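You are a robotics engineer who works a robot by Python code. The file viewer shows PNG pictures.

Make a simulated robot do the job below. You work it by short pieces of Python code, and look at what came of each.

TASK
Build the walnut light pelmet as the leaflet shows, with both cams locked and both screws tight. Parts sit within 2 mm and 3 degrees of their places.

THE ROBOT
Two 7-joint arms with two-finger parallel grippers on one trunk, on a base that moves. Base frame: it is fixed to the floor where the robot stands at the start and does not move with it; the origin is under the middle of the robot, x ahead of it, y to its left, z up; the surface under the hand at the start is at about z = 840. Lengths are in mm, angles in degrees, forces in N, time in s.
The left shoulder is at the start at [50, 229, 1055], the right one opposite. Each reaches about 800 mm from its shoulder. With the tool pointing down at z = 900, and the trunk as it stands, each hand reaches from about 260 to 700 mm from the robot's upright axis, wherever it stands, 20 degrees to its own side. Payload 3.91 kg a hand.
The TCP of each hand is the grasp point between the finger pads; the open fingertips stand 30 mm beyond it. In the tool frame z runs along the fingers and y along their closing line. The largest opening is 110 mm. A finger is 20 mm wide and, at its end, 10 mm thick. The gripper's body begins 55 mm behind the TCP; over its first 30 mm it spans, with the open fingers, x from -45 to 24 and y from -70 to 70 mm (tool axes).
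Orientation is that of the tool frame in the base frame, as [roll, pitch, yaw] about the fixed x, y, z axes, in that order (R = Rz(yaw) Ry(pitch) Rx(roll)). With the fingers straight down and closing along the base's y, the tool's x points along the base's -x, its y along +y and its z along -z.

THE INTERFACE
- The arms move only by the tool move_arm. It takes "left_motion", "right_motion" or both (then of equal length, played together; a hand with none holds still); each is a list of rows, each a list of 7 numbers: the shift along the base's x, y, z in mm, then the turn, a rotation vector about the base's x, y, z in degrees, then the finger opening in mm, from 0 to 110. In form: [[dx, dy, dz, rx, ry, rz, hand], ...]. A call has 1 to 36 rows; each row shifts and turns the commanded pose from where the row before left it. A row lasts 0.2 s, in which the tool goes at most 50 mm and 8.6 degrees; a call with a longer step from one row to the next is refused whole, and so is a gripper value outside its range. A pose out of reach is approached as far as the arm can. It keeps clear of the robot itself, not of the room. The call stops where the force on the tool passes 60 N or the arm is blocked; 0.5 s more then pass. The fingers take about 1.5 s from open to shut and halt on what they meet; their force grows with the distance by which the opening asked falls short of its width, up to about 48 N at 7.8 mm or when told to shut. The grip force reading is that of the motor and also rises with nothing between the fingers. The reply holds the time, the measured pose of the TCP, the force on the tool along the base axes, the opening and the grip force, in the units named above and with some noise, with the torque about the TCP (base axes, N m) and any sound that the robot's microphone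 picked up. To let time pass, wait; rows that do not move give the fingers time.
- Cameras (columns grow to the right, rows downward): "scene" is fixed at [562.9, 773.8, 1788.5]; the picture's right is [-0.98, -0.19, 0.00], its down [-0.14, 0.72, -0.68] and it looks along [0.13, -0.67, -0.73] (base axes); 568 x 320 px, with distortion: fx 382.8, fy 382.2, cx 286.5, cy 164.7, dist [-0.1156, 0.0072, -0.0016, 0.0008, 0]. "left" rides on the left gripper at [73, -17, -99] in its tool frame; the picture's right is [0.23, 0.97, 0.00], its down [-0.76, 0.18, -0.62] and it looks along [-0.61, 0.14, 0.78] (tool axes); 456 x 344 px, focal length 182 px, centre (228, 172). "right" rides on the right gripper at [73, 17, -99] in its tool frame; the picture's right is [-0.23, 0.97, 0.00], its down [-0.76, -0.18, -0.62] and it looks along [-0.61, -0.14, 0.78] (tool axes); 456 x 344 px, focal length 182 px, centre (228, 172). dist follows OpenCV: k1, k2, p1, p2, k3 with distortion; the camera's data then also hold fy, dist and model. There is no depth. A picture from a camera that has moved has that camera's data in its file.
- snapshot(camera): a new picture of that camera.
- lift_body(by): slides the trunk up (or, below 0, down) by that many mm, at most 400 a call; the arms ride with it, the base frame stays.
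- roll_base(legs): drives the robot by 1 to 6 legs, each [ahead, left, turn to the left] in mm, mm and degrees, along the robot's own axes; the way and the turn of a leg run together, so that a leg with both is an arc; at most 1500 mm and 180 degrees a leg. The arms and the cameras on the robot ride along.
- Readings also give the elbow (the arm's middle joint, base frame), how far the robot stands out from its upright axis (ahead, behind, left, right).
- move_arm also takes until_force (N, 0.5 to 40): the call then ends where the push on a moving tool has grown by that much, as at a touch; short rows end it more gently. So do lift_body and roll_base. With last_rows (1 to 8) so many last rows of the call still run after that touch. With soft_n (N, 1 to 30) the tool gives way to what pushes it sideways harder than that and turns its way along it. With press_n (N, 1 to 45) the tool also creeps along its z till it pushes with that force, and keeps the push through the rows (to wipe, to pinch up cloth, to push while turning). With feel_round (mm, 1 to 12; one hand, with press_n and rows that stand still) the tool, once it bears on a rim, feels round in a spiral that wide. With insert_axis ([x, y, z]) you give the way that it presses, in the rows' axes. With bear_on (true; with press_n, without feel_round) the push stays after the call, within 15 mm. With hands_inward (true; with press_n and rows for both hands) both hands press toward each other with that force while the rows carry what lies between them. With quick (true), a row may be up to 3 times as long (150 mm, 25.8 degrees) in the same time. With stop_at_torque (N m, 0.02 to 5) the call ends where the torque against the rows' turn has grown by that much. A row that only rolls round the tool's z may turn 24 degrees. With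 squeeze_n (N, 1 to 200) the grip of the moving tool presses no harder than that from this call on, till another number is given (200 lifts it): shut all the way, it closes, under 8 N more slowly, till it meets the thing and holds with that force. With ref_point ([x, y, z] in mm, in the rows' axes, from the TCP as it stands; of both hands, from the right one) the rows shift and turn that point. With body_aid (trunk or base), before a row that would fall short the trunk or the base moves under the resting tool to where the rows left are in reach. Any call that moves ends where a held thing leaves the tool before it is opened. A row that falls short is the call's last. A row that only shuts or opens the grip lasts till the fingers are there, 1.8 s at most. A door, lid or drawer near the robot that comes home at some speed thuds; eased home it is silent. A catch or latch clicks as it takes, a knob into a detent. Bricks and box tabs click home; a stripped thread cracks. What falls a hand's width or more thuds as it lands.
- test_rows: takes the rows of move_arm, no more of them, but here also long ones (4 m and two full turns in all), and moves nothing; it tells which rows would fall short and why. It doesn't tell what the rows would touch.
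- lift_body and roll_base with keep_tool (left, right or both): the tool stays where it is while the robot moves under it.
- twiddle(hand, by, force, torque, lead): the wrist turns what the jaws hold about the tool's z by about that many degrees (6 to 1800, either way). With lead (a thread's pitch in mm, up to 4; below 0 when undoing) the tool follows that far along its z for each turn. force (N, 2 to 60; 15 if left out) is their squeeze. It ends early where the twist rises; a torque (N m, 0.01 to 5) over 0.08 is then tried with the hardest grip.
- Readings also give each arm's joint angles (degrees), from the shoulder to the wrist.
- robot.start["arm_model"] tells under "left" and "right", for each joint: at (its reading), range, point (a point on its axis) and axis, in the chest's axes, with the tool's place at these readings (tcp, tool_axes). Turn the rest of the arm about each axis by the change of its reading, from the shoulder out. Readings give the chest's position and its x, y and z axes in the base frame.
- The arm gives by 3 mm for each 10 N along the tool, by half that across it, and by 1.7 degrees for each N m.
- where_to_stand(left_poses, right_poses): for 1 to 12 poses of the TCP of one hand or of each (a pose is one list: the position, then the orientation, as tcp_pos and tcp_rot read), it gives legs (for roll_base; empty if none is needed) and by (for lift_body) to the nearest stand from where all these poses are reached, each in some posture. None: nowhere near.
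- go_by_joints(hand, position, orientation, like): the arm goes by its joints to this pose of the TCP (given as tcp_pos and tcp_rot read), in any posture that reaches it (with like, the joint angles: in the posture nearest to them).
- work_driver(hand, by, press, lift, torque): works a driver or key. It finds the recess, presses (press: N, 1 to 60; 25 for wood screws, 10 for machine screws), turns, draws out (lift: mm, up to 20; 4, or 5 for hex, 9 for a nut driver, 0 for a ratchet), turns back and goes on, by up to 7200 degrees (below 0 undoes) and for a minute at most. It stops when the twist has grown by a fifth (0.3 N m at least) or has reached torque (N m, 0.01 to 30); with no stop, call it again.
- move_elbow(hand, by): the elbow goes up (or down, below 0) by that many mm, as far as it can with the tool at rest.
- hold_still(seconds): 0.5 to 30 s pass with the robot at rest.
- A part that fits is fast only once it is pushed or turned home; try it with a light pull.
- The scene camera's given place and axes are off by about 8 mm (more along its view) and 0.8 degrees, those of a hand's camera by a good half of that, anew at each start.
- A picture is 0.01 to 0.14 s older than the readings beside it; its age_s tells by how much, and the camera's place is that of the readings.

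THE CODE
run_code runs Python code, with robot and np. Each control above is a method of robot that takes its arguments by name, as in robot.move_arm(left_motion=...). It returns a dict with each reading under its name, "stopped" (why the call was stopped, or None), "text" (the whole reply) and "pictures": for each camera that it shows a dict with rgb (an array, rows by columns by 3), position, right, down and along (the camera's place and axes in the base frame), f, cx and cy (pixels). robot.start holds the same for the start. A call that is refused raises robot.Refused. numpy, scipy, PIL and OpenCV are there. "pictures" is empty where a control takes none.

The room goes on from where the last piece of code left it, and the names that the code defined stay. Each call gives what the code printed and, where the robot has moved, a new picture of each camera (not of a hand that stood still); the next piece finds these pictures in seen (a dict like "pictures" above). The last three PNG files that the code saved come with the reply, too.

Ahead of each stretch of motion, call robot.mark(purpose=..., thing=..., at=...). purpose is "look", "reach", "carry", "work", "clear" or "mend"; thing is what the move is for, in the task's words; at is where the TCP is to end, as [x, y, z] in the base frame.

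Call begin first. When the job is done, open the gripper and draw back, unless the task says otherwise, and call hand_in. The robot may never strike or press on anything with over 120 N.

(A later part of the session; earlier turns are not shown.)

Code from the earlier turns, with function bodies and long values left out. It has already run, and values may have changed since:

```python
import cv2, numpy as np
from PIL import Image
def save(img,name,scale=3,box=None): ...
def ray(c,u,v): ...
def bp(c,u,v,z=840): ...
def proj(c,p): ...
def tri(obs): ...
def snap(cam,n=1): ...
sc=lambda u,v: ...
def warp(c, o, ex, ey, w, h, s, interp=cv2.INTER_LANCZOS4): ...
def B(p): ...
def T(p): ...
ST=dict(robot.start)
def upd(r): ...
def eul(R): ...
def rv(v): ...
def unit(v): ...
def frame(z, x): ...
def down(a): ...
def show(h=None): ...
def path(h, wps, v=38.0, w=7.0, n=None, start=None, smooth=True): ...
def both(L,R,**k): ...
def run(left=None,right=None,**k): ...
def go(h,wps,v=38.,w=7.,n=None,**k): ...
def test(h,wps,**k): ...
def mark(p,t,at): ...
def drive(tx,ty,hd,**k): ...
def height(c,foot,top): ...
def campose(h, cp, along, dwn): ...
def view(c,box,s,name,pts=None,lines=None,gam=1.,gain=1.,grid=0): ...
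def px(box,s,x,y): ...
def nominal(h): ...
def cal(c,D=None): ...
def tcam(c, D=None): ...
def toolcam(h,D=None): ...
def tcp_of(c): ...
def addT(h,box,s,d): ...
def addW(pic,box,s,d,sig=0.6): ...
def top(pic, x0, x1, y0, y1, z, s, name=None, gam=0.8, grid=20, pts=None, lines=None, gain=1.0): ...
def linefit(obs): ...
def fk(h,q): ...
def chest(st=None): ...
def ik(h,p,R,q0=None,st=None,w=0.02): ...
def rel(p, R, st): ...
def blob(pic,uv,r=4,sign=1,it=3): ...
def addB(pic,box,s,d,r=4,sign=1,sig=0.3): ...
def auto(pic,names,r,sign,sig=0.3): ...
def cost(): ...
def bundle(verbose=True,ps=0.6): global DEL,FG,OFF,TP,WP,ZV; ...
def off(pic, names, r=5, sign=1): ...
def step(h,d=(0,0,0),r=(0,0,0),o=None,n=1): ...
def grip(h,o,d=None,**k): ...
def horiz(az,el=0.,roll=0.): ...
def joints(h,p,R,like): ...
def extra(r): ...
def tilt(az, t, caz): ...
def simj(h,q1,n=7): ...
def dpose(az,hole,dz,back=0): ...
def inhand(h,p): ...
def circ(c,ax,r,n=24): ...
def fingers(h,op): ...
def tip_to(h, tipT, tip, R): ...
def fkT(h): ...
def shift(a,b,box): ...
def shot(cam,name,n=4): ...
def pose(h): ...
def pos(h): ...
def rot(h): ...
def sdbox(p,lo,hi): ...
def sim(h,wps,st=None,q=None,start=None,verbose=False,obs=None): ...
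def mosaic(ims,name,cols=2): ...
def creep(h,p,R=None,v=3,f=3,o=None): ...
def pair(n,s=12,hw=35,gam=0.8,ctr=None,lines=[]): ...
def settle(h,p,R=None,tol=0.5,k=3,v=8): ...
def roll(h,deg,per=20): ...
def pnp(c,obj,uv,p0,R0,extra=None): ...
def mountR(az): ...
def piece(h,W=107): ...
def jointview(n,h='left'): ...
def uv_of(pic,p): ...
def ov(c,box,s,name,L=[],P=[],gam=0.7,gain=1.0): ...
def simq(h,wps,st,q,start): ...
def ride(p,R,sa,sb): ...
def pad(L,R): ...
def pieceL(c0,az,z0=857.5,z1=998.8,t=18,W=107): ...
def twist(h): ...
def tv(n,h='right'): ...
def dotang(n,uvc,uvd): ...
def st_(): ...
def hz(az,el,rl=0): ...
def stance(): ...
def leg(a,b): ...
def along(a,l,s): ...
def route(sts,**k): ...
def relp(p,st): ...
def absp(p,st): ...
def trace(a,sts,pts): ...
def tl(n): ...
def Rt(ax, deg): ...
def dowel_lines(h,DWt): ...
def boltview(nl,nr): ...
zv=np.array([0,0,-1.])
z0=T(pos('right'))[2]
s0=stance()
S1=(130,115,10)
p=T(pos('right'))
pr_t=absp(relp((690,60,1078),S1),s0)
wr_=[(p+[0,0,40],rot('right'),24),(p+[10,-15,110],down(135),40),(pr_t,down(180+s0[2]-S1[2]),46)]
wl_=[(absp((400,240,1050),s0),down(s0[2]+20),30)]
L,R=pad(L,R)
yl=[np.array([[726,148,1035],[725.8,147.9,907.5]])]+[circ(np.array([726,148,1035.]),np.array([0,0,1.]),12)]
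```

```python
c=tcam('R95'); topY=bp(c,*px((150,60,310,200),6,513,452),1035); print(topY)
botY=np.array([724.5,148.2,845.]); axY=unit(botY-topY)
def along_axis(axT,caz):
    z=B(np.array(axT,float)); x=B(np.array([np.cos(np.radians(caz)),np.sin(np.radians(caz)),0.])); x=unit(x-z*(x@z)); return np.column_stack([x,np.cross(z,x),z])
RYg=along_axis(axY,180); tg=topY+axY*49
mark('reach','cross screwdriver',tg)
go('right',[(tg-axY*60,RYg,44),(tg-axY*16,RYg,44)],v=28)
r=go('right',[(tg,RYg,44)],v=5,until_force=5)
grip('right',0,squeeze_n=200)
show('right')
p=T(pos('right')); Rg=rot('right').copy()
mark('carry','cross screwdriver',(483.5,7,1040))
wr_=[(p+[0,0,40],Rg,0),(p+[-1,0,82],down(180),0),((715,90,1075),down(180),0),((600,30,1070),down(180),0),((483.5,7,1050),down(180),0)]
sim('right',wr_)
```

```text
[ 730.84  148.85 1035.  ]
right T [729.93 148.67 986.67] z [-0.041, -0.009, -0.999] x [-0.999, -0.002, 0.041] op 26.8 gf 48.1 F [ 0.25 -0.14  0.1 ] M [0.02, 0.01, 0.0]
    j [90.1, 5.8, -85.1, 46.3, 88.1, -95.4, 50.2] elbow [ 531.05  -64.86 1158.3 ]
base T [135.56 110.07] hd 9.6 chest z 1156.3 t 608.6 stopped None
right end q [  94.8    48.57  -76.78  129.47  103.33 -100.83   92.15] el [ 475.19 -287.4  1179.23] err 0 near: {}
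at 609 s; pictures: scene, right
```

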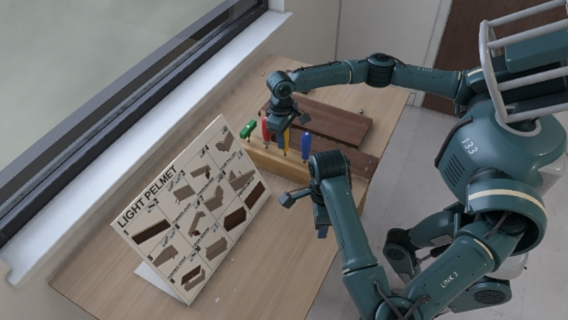

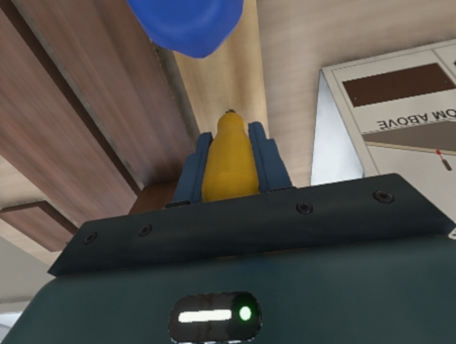

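```python
go('right',wr_,v=30)
show('right')
shot('right','R96',6); shot('left','L96',6)
DTz=141.7
tipT=T(pos('right')+rot('right')@np.array([0,0,DTz])); print(tipT)
hb_=np.array([483.5,7,891.])
ls_=[circ(hb_,np.array([0,0,1.]),3),np.array([hb_,hb_-[0,0,33.5]]),np.array([tipT,T(pos('right'))])]
cl=tcam('L96'); u,v=proj(cl,hb_); bl=(int(u)-25,int(v)-25,int(u)+25,int(v)+20)
a=ov(cl,bl,18,None,L=ls_,P=[tipT,[tipT[0],tipT[1],891]])
cr=tcam('R96'); br=(206,70,256,115)
b=ov(cr,br,18,None,L=ls_,P=[tipT,[tipT[0],tipT[1],891]])
Image.fromarray(np.hstack([a,b])).save('a.png')
```

```text
right T [ 482.26    5.77 1051.2 ] z [0.007, 0.004, -1.0] x [-1.0, -0.0, -0.007] op 26.8 gf 47.8 F [ 0.54 -0.78 -0.7 ] M [0.02, 0.02, -0.01]
    j [93.5, 48.8, -75.5, 130.0, 102.6, -101.2, 92.4] elbow [ 473.52 -287.14 1178.6 ]
base T [135.58 109.97] hd 9.6 chest z 1158.4 t 612.0 stopped None
[483.26   6.27 909.5 ]
at 612 s; pictures: scene, right, a.png
```

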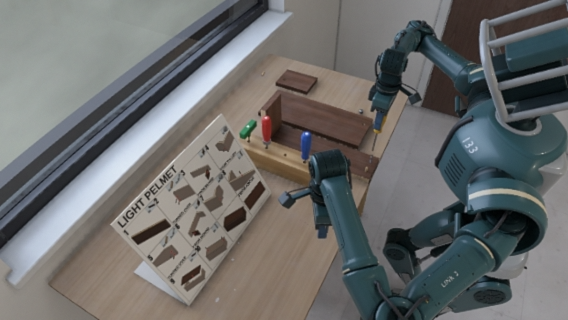

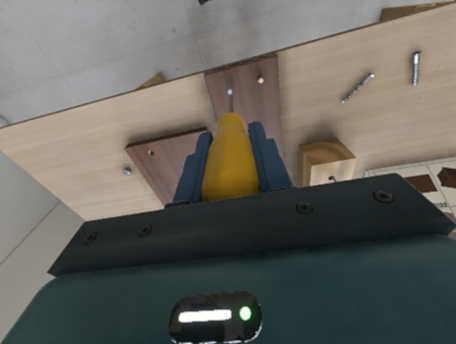

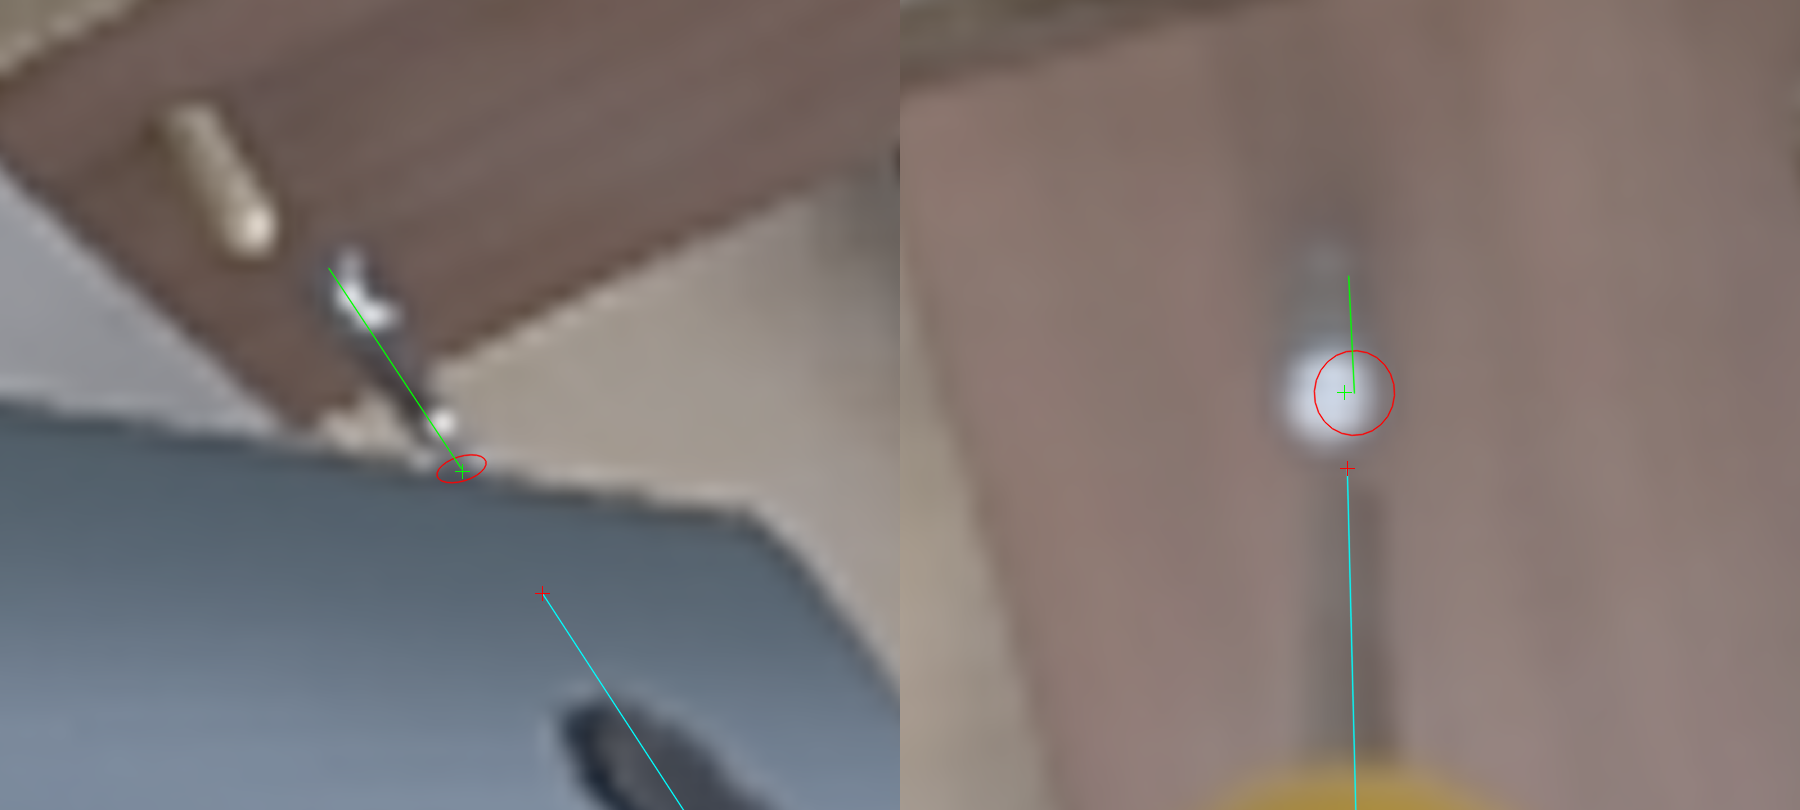

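```python
hh=bp(cr,*px(br,18,428,397),891); print(hh-tipT)
d=B(np.array([0.0,-1.3,-12.5]))
r=run(right=[[*(d*f),0,0,0,0] for f in (0.45,0.35,0.2,0)])
mark('work','cam bolt',T(pos('right'))+[0,0,-14])
r=robot.work_driver(hand='right',by=1000,press=22,lift=4,torque=0.7); upd(r)
print(r['text'][-260:])
show('right')
shot('right','R97',5); shot('left','L97',6)
tipT=T(pos('right')+rot('right')@np.array([0,0,DTz])); print(tipT)
ls_=[circ(hb_,np.array([0,0,1.]),3),np.array([hb_,hb_-[0,0,33.5]]),np.array([tipT,T(pos('right'))])]
a=ov(tcam('L97'),bl,18,None,L=ls_,P=[tipT])
b=ov(tcam('R97'),br,18,None,L=ls_,P=[tipT])
Image.fromarray(np.hstack([a,b])).save('a.png')
```

```text
[  0.09  -1.23 -18.5 ]
down, up): [-380.0, 123.0]
robot x, y, heading: [161.0, 67.5, -6.7]
stands out: [492.0, 295.0, 548.0, 517.0]
chest position: [160.8, 67.6, 1158.1]
chest axes: [[0.9934, -0.1146, -0.0001], [0.1146, 0.9934, 0.0], [0.0001, 0.0, 1.0]]
stops so far: 3
turned: 847.0
right T [ 480.95    4.18 1030.65] z [0.001, 0.005, -1.0] x [-0.827, 0.563, 0.002] op 26.7 gf 48.2 F [ 0.09 -1.02 -1.  ] M [-0.01, -0.03, 0.01]
    j [89.5, 49.6, -75.4, 131.3, 99.1, -100.5, 126.5] elbow [ 469.99 -291.82 1160.5 ]
base T [135.58 109.97] hd 9.6 chest z 1158.1 t 675.1 stopped None
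[481.03   4.92 888.95]
at 675 s; pictures: scene, right, a.png
```

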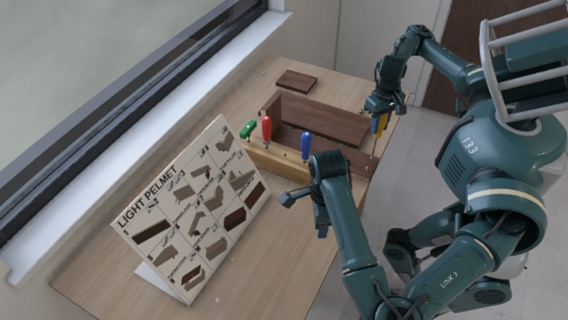

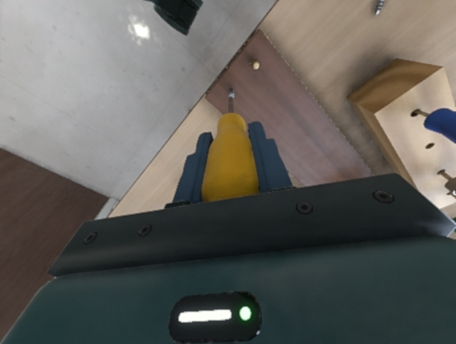

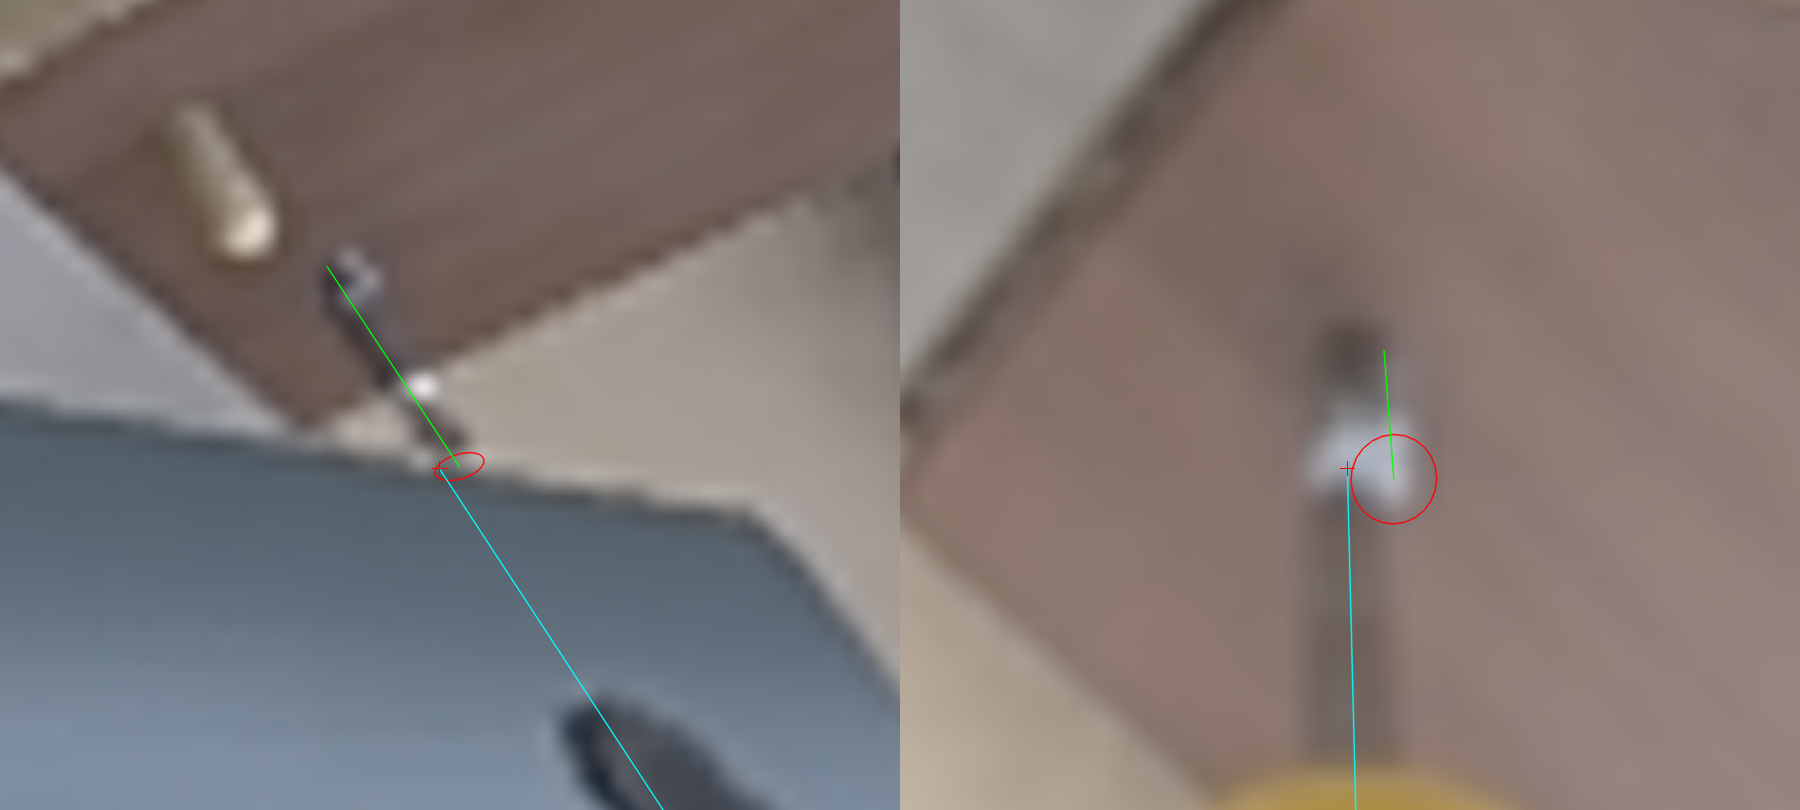

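```python
r=robot.work_driver(hand='right',by=400,press=22,lift=4,torque=0.7); upd(r)
print(r['text'][-300:]); print(r['stopped'])
show('right')
shot('right','R98',5); shot('left','L98',6)
tipT=T(pos('right')+rot('right')@np.array([0,0,DTz])); print(tipT)
a=ov(tcam('L98'),bl,18,None,L=ls_[:2],P=[tipT])
b=ov(tcam('R98'),br,18,None,L=ls_[:2],P=[tipT])
Image.fromarray(np.hstack([a,b])).save('a.png')
```

```text
t x, y, heading: [161.0, 67.5, -6.7]
stands out: [491.0, 295.0, 548.0, 522.0]
chest position: [160.8, 67.1, 1156.0]
chest axes: [[0.9934, -0.1146, 0.0], [0.1146, 0.9934, 0.0003], [0.0, -0.0003, 1.0]]
stops so far: 3
turned: 360.0
stopped: the bit climbs out: the screw is home, or wants a harder push
the bit climbs out: the screw is home, or wants a harder push
right T [ 483.58    1.19 1023.93] z [-0.002, 0.023, -1.0] x [-0.908, 0.418, 0.012] op 26.7 gf 48.4 F [-2.13 -0.21  0.3 ] M [0.04, 0.17, 0.02]
    j [86.9, 50.7, -73.9, 131.6, 97.9, -100.3, 115.8] elbow [ 467.89 -293.89 1148.9 ]
base T [135.58 109.97] hd 9.6 chest z 1156.0 t 697.8 stopped the bit climbs out: the screw is home, or wants a harder push
[483.24   4.39 882.27]
at 698 s; pictures: scene, right, a.png
```

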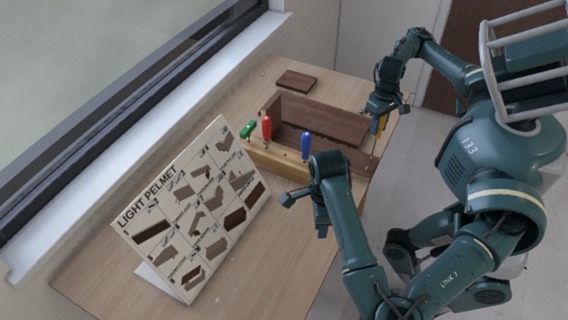

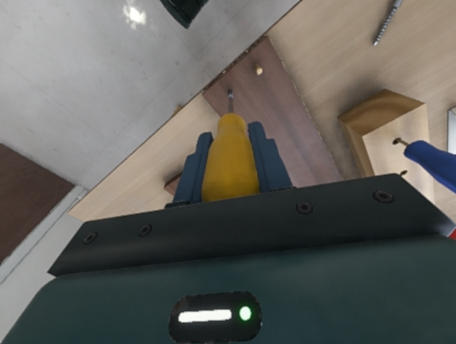

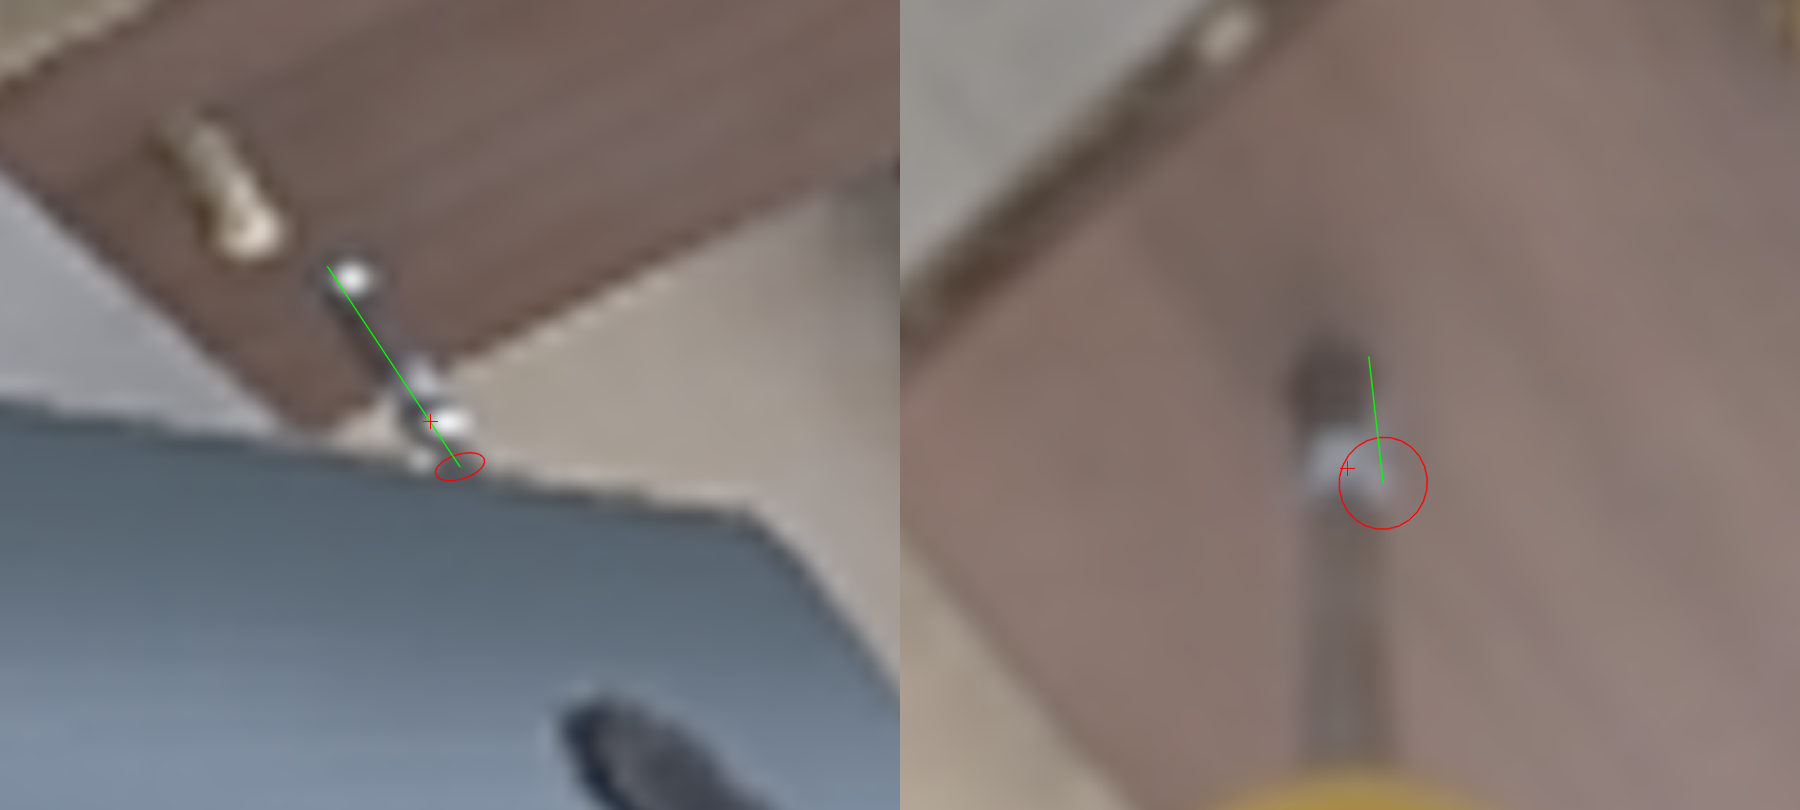

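```python
shot('left','L98',16); c=tcam('L98')
b0=np.array([484.3,4.5,857.5])
ls2=[circ(b0+[0,0,z],np.array([0,0,1.]),r_) for z,r_ in [(0,3.5),(27.5,3),(21.5,3)]]+[circ(np.array([484,48.5,857.5+z]),np.array([0,0,1.]),4) for z in (0,18)]
bb=(bl[0]+5,bl[1]+3,bl[0]+32,bl[1]+28)
a=ov(c,bb,34,None,L=ls2,gam=0.7); b=ov(c,bb,34,None,gam=0.7)
Image.fromarray(np.hstack([a,b])).save('a.png')
```

```text
at 698 s; pictures: a.png
```

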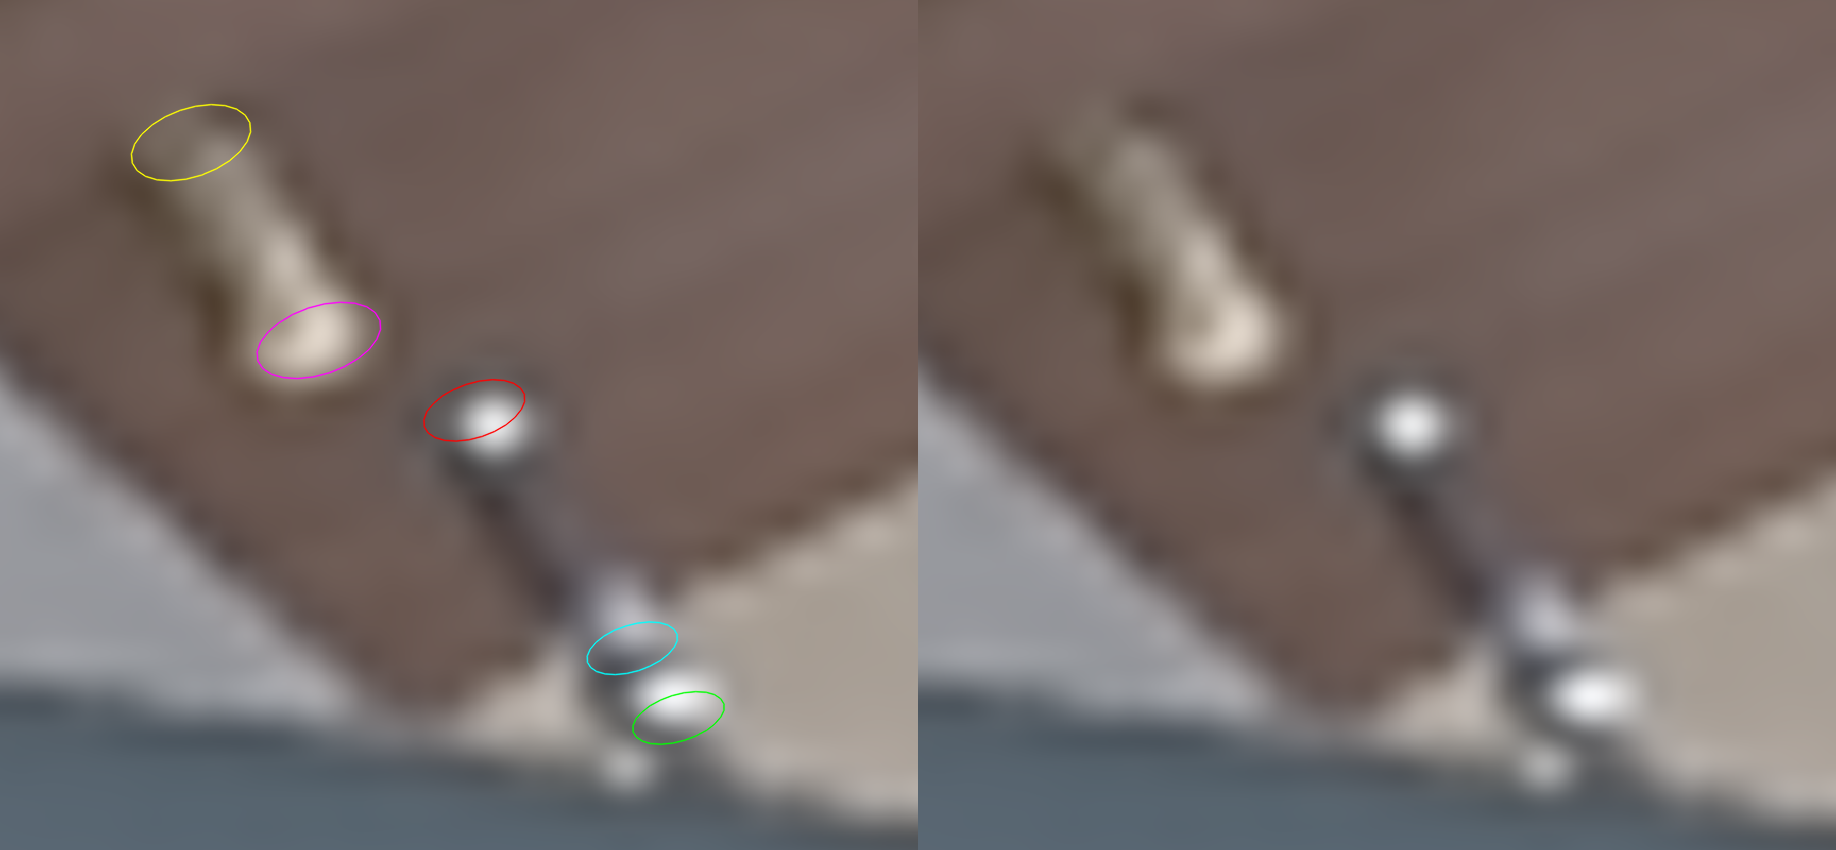

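```python
p=T(pos('right'))
wr_=[(p+[0,0,25],down(160),0),((600,30,1072),down(175),0),((712,85,1075),down(180),0),((726,147.8,1066),down(180),0)]
mark('carry','cross screwdriver',(726,148,986))
go('right',wr_,v=32)
show('right')
shot('right','R99',4)
tipT=T(pos('right')+rot('right')@np.array([0,0,140])); print(tipT)
ov(tcam('R99'),(205,70,255,120),18,'a.png',L=[circ(np.array([725.8,147.9,907.5]),np.array([0,0,1.]),5)],P=[tipT,[tipT[0],tipT[1],907.5]])
```

```text
right T [ 723.83  150.87 1063.02] z [0.015, -0.001, -1.0] x [-1.0, -0.004, -0.015] op 26.7 gf 48.4 F [ 0.1 -0.7 -1.3] M [0.0, 0.0, 0.0]
    j [97.8, 7.1, -84.6, 50.1, 91.1, -99.5, 53.0] elbow [ 528.44  -73.75 1199.2 ]
base T [135.58 109.97] hd 9.6 chest z 1156.5 t 700.9 stopped None
[725.96 150.79 923.04]
at 701 s; pictures: scene, right, a.png
```

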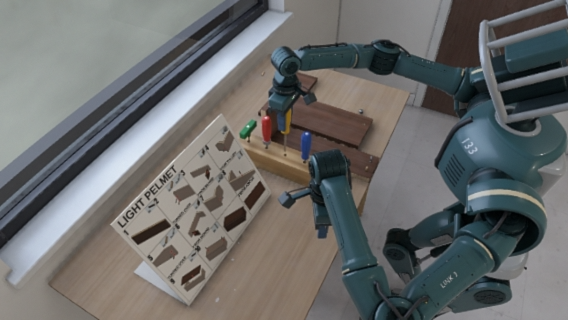

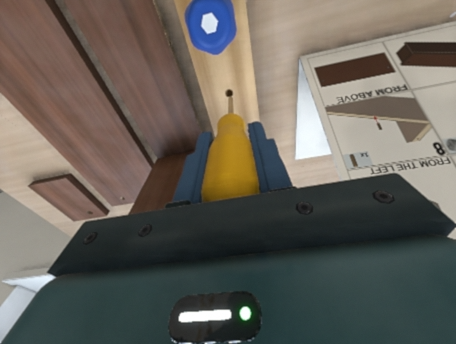

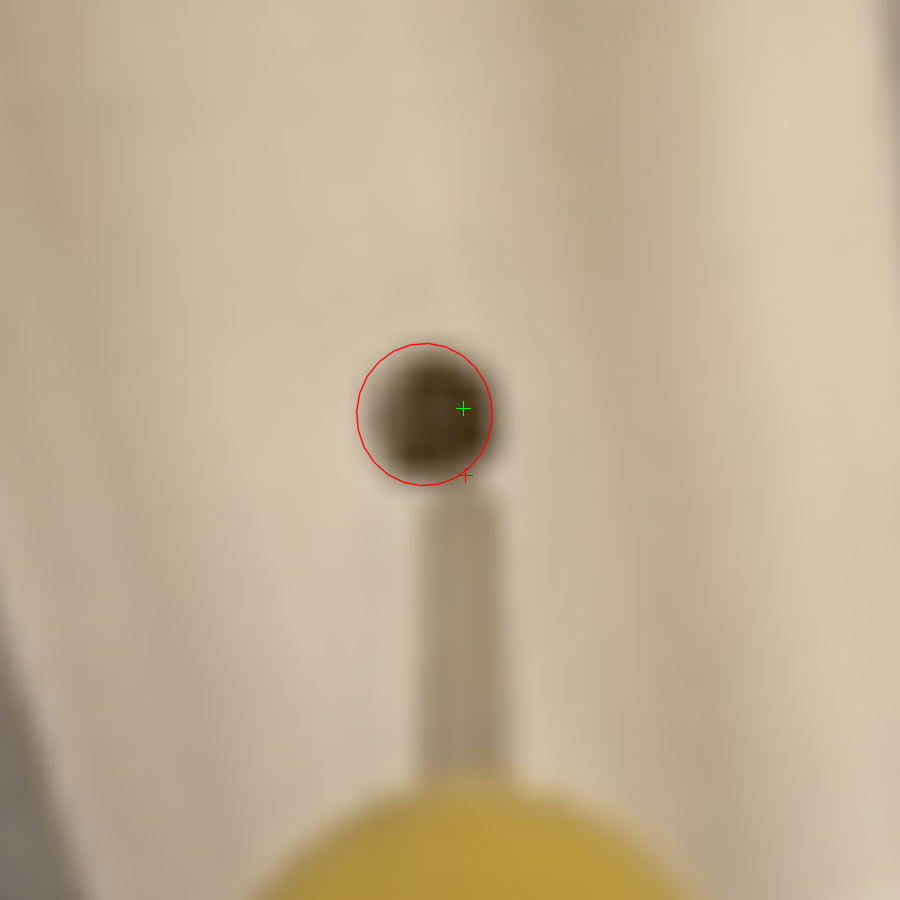

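```python
r=go('right',[((726.0,148.6,1054),down(180),0),((726.0,148.6,1025),down(180),0),((726.0,148.6,985),down(180),0)],v=6,until_force=6)
show('right')
if T(pos('right'))[2]<992:
    mark('clear','cross screwdriver',(726,148,1085))
    grip('right',46)
    p=T(pos('right'))
    go('right',[(p+[0,0,50],down(180),46),(p+[0,0,95],down(180),46)],v=30)
    show('right')
shot('right','R100',4)
top(tcam('R100'),780,1100,-420,-180,857.5,4,'a.png')
top(tcam('R95'),780,1100,-420,-180,857.5,4,'b.png')
```

```text
right T [726.51 146.97 986.05] z [-0.005, -0.003, -1.0] x [-1.0, -0.002, 0.005] op 26.7 gf 48.0 F [-0.61  0.66 -0.3 ] M [0.07, 0.0, 0.04]
    j [90.1, 8.2, -85.6, 51.7, 87.5, -93.7, 52.9] elbow [ 530.72  -80.48 1158.6 ]
base T [135.58 109.97] hd 9.6 chest z 1156.5 t 704.6 stopped None
right T [ 727.29  147.15 1081.84] z [0.001, 0.003, -1.0] x [-1.0, -0.003, -0.001] op 45.3 gf 0.0 F [-0.78  0.19  0.7 ] M [-0.01, 0.01, -0.01]
    j [98.9, 6.1, -82.7, 46.7, 90.9, -101.8, 50.8] elbow [ 526.24  -71.58 1210.1 ]
base T [135.56 110.07] hd 9.6 chest z 1157.6 t 706.8 stopped None
at 707 s; pictures: scene, right, a.png, b.png
```

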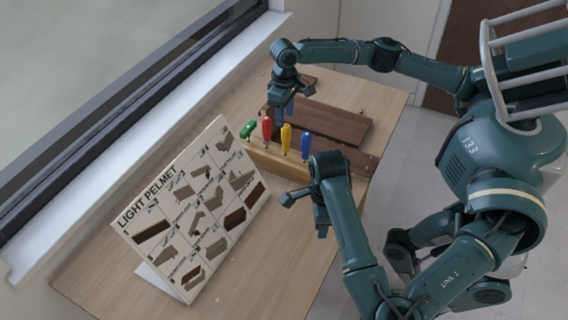

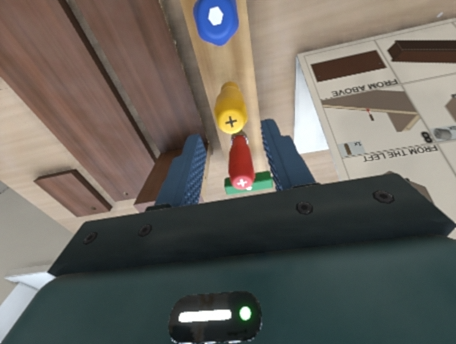

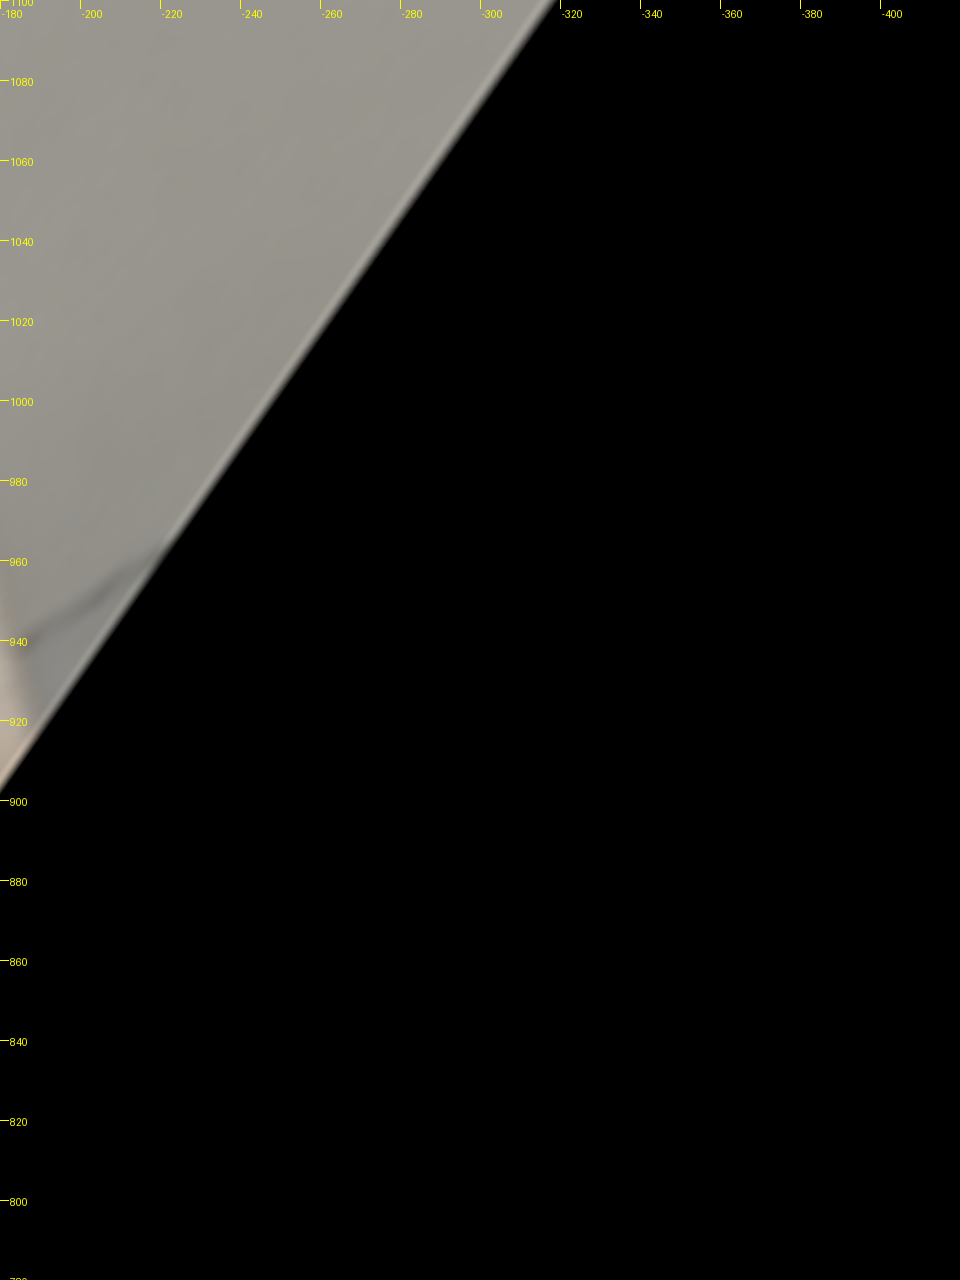

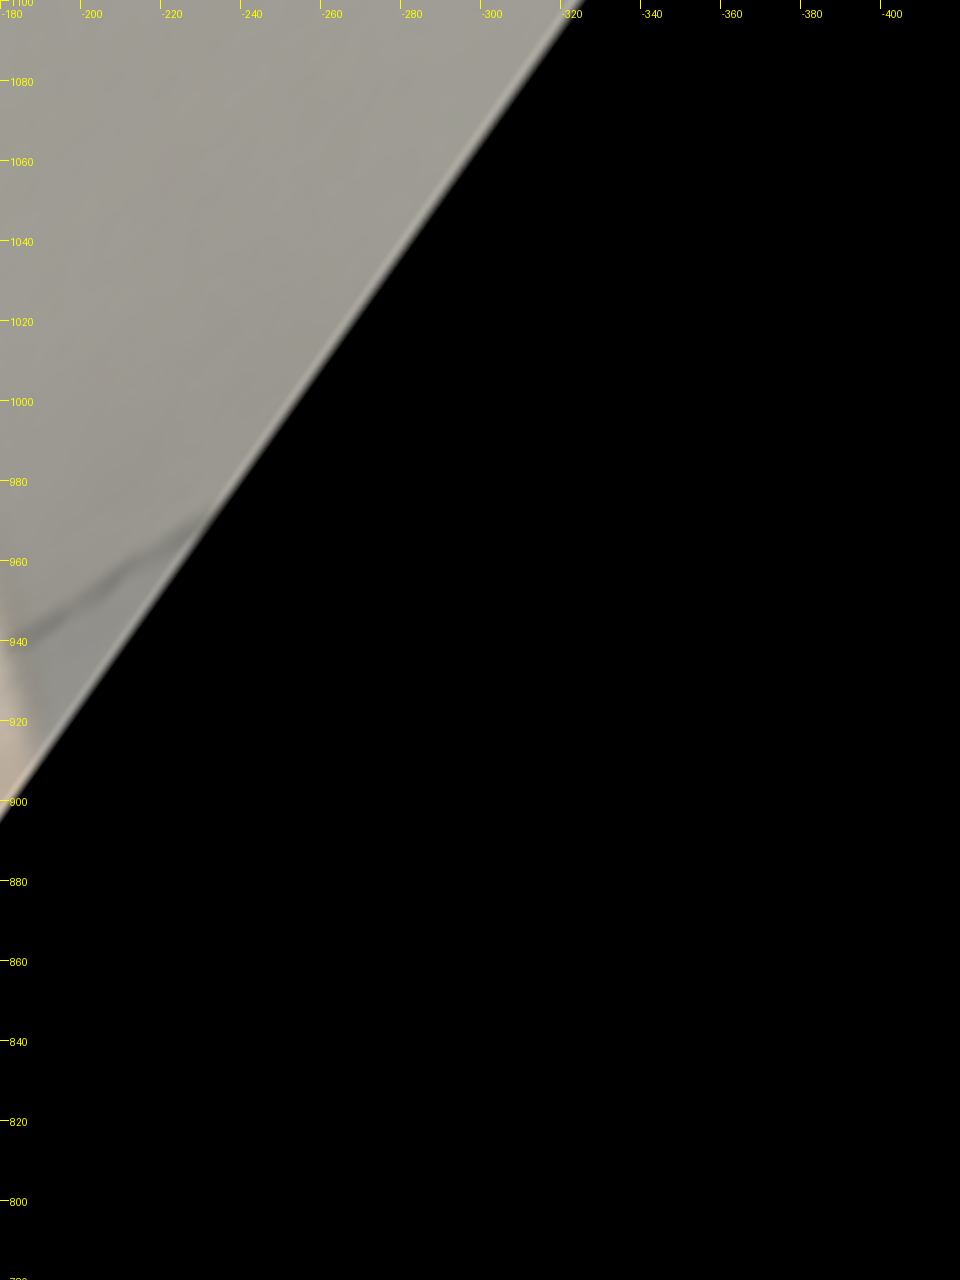

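```python
def plan(c,x0,x1,y0,y1,z,s,name=None,L=[],P=[],gam=0.8,gain=1.0,grid=20):
    xs=np.arange(x1,x0,-1/s); ys=np.arange(y1,y0,-1/s)
    X,Y=np.meshgrid(xs,ys,indexing='ij')
    Pw=np.stack([X,Y,np.full_like(X,z)],-1)-np.array(c['position'])
    dz=Pw@np.array(c['along']); U=c['cx']+c['f']*(Pw@np.array(c['right']))/dz; V=c['cy']+c['f']*(Pw@np.array(c['down']))/dz
    U[dz<=0]=-10
    o=cv2.remap(np.asarray(c['rgb']).astype(np.float32),U.astype(np.float32),V.astype(np.float32),cv2.INTER_CUBIC)
    o=np.ascontiguousarray((np.clip(o*gain/255,0,1)**gam*255).astype(np.uint8))
    f=lambda p:(int(round((y1-p[1])*s*16)),int(round((x1-p[0])*s*16)))
    cols=[(255,0,0),(0,255,0),(0,255,255),(255,255,0),(255,0,255),(255,128,0)]
    for i,l in enumerate(L): cv2.polylines(o,[np.array([f(p) for p in l],np.int32)],False,cols[i%6],1,cv2.LINE_AA,4)
    for i,p in enumerate(P): q=f(p); cv2.drawMarker(o,(q[0]//16,q[1]//16),cols[i%6],cv2.MARKER_CROSS,12,1)
    if grid:
        for x in range(int(np.ceil(x0/grid)*grid),int(x1),grid): yy=int((x1-x)*s); cv2.line(o,(0,yy),(8,yy),(255,255,0)); cv2.putText(o,str(x),(10,yy+4),0,0.4,(255,255,0))
        for y in range(int(np.ceil(y0/grid)*grid),int(y1),grid): xx=int((y1-y)*s); cv2.line(o,(xx,0),(xx,8),(255,255,0)); cv2.putText(o,str(y),(xx-14,20),0,0.4,(255,255,0))
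    if name: Image.fromarray(o).save(name)
    return o
smL=[np.array([[837,-355,0],[977,-355,0],[977,-249.5,0],[837,-249.5,0],[837,-355,0]])]
plan(tcam('R100'),780,1100,-420,-180,857.5,3.5,'a.png',L=smL)
SP=(170,-60,0,1156); s0=(*stance(),1157)
RP=horiz(0,28); tP=np.array([837+60-21.8,-302.3,864.0])
p1,R1=ride(T(pos('right')),rot('right'),s0,SP); print(p1)
q1=sim('right',[((740,-150,1050),down(250),70),((760,-280,980),horiz(-10,60),110),(tP+[-25,0,45],RP,110),(tP,RP,110)],st=SP,q=np.array(ST['right_joint angles']),start=(B(p1),R1,46))
RMt=hz(0,62,180); print(np.round(T(RMt[:,2]),2),np.round(T(RMt[:,0]),2))
for SM in [(30,90,-10,1156),(50,60,0,1156),(20,40,0,1156)]:
    p2,R2=ride((760,-300,1000),horiz(0,50),SP,SM); print(SM,p2)
    q2=sim('right',[((760,-300,1000),horiz(0,50),0)],st=SP,q=q1,start=(B(tP),RP,0))
    q3=sim('right',[((520,-140,1060),down(-70+0),0),((470,0,1030),hz(0,66,180),0),((467,28,960),RMt,0)],st=SM,q=q2,start=(B(p2),R2,0))
```

```text
[ 759.63 -122.13 1080.84]
right end q [ 71.    34.69 -96.51  68.02   9.69 -33.05 -92.77] el [ 470.99 -449.08 1067.19] err 0 near: {'wrist-table': (31, 25), 'hand-table': (12, 25)}
[ 0.47 -0.   -0.88] [-0.88 -0.   -0.47]
(30, 90, -10, 1156) [ 569.36 -248.81 1000.  ]
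right end q [  94.88   50.78  -98.28  101.21   58.02  -61.48 -119.54] el [ 430.83 -516.66 1171.1 ] err 0 near: {}
right end q [ 91.5   16.78 -96.71 110.48  61.   -81.4   87.41] el [ 325.15 -266.14 1161.58] err 0 near: {}
(50, 60, 0, 1156) [ 640. -180. 1000.]
right end q [  94.88   50.78  -98.28  101.21   58.02  -61.48 -119.54] el [ 430.83 -516.66 1171.1 ] err 0 near: {}
right end q [ 93.17  22.51 -98.57 119.53  61.08 -86.29  99.75] el [ 393.67 -269.43 1169.26] err 0 near: {}
(20, 40, 0, 1156) [ 610. -200. 1000.]
right end q [  94.88   50.78  -98.28  101.21   58.02  -61.48 -119.54] el [ 430.83 -516.66 1171.1 ] err 0 near: {}
right end q [ 92.17  18.84 -97.43 111.2   61.39 -84.87  95.3 ] el [ 369.69 -270.33 1164.79] err 0 near: {}
at 707 s; pictures: a.png
```

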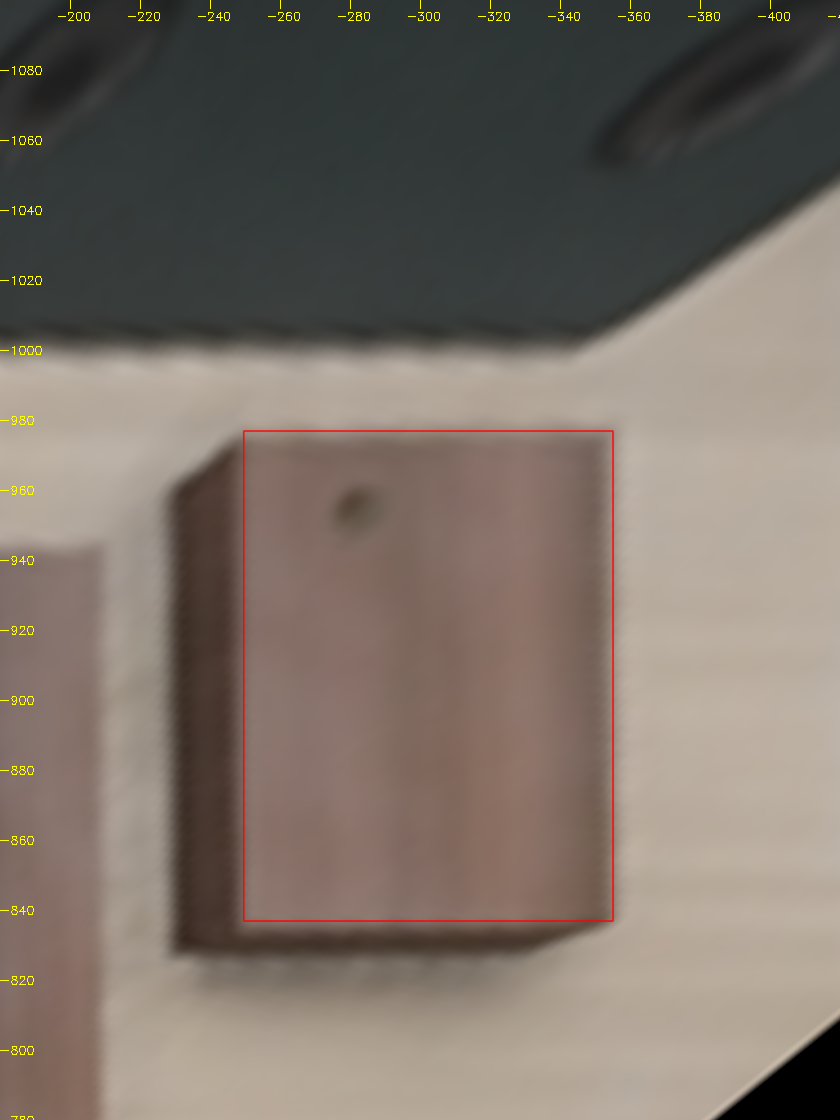

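```python
mark('reach','right end piece',tP)
route([SP[:3]])
wr_=[((745,-170,1055),down(250),70),((765,-280,985),horiz(-10,60),110),(tP+[-30,1,42],RP,110),(tP+[-14,1,24],RP,110)]
L=path('right',wr_); print(len(L),robot.test_rows(right_motion=L)['text'][:200])
r=run(right=L)
show()
shot('right','R101',5)
c=tcam('R101')
plan(c,810,1000,-380,-225,857.5,6,'a.png',L=[np.array([[836,-355,0],[977,-355,0],[977,-248.3,0],[836,-248.3,0],[836,-355,0]])])
def fing(h,op,x=(-10,10)):
    o=[]
    for s in (1,-1):
        o.append(np.array([T(pos(h)+rot(h)@np.array(p)) for p in [[x[0],s*op/2,-20],[x[0],s*op/2,30],[x[1],s*op/2,30],[x[1],s*op/2,-20]]]))
    return o
ov(c,(100,0,360,220),5,'b.png',L=fing('right',110))
```

```text
34 every row is in reach
left T [ 570.61  195.95 1050.84] z [0.001, -0.003, -1.0] x [0.937, 0.349, -0.0] op 29.1 gf 0.0 F [-0.73 -0.    0.7 ] M [0.03, -0.02, 0.02]
    j [85.5, 57.4, -68.9, 115.0, -84.6, 106.7, 77.9] elbow [ 399.56  427.21 1152.  ]
right T [ 863.92 -300.18  891.02] z [0.883, 0.004, -0.469] x [0.469, 0.002, 0.883] op 108.7 gf 0.1 F [ 0.03 -0.1   0.4 ] M [-0.01, -0.0, -0.02]
    j [73.4, 39.4, -96.7, 75.6, 12.0, -36.2, -94.4] elbow [ 463.34 -461.82 1083.4 ]
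base T [167.95 -48.82] hd 0.5 chest z 1159.9 t 717.0 stopped None
at 717 s; pictures: scene, right, left, a.png, b.png
```

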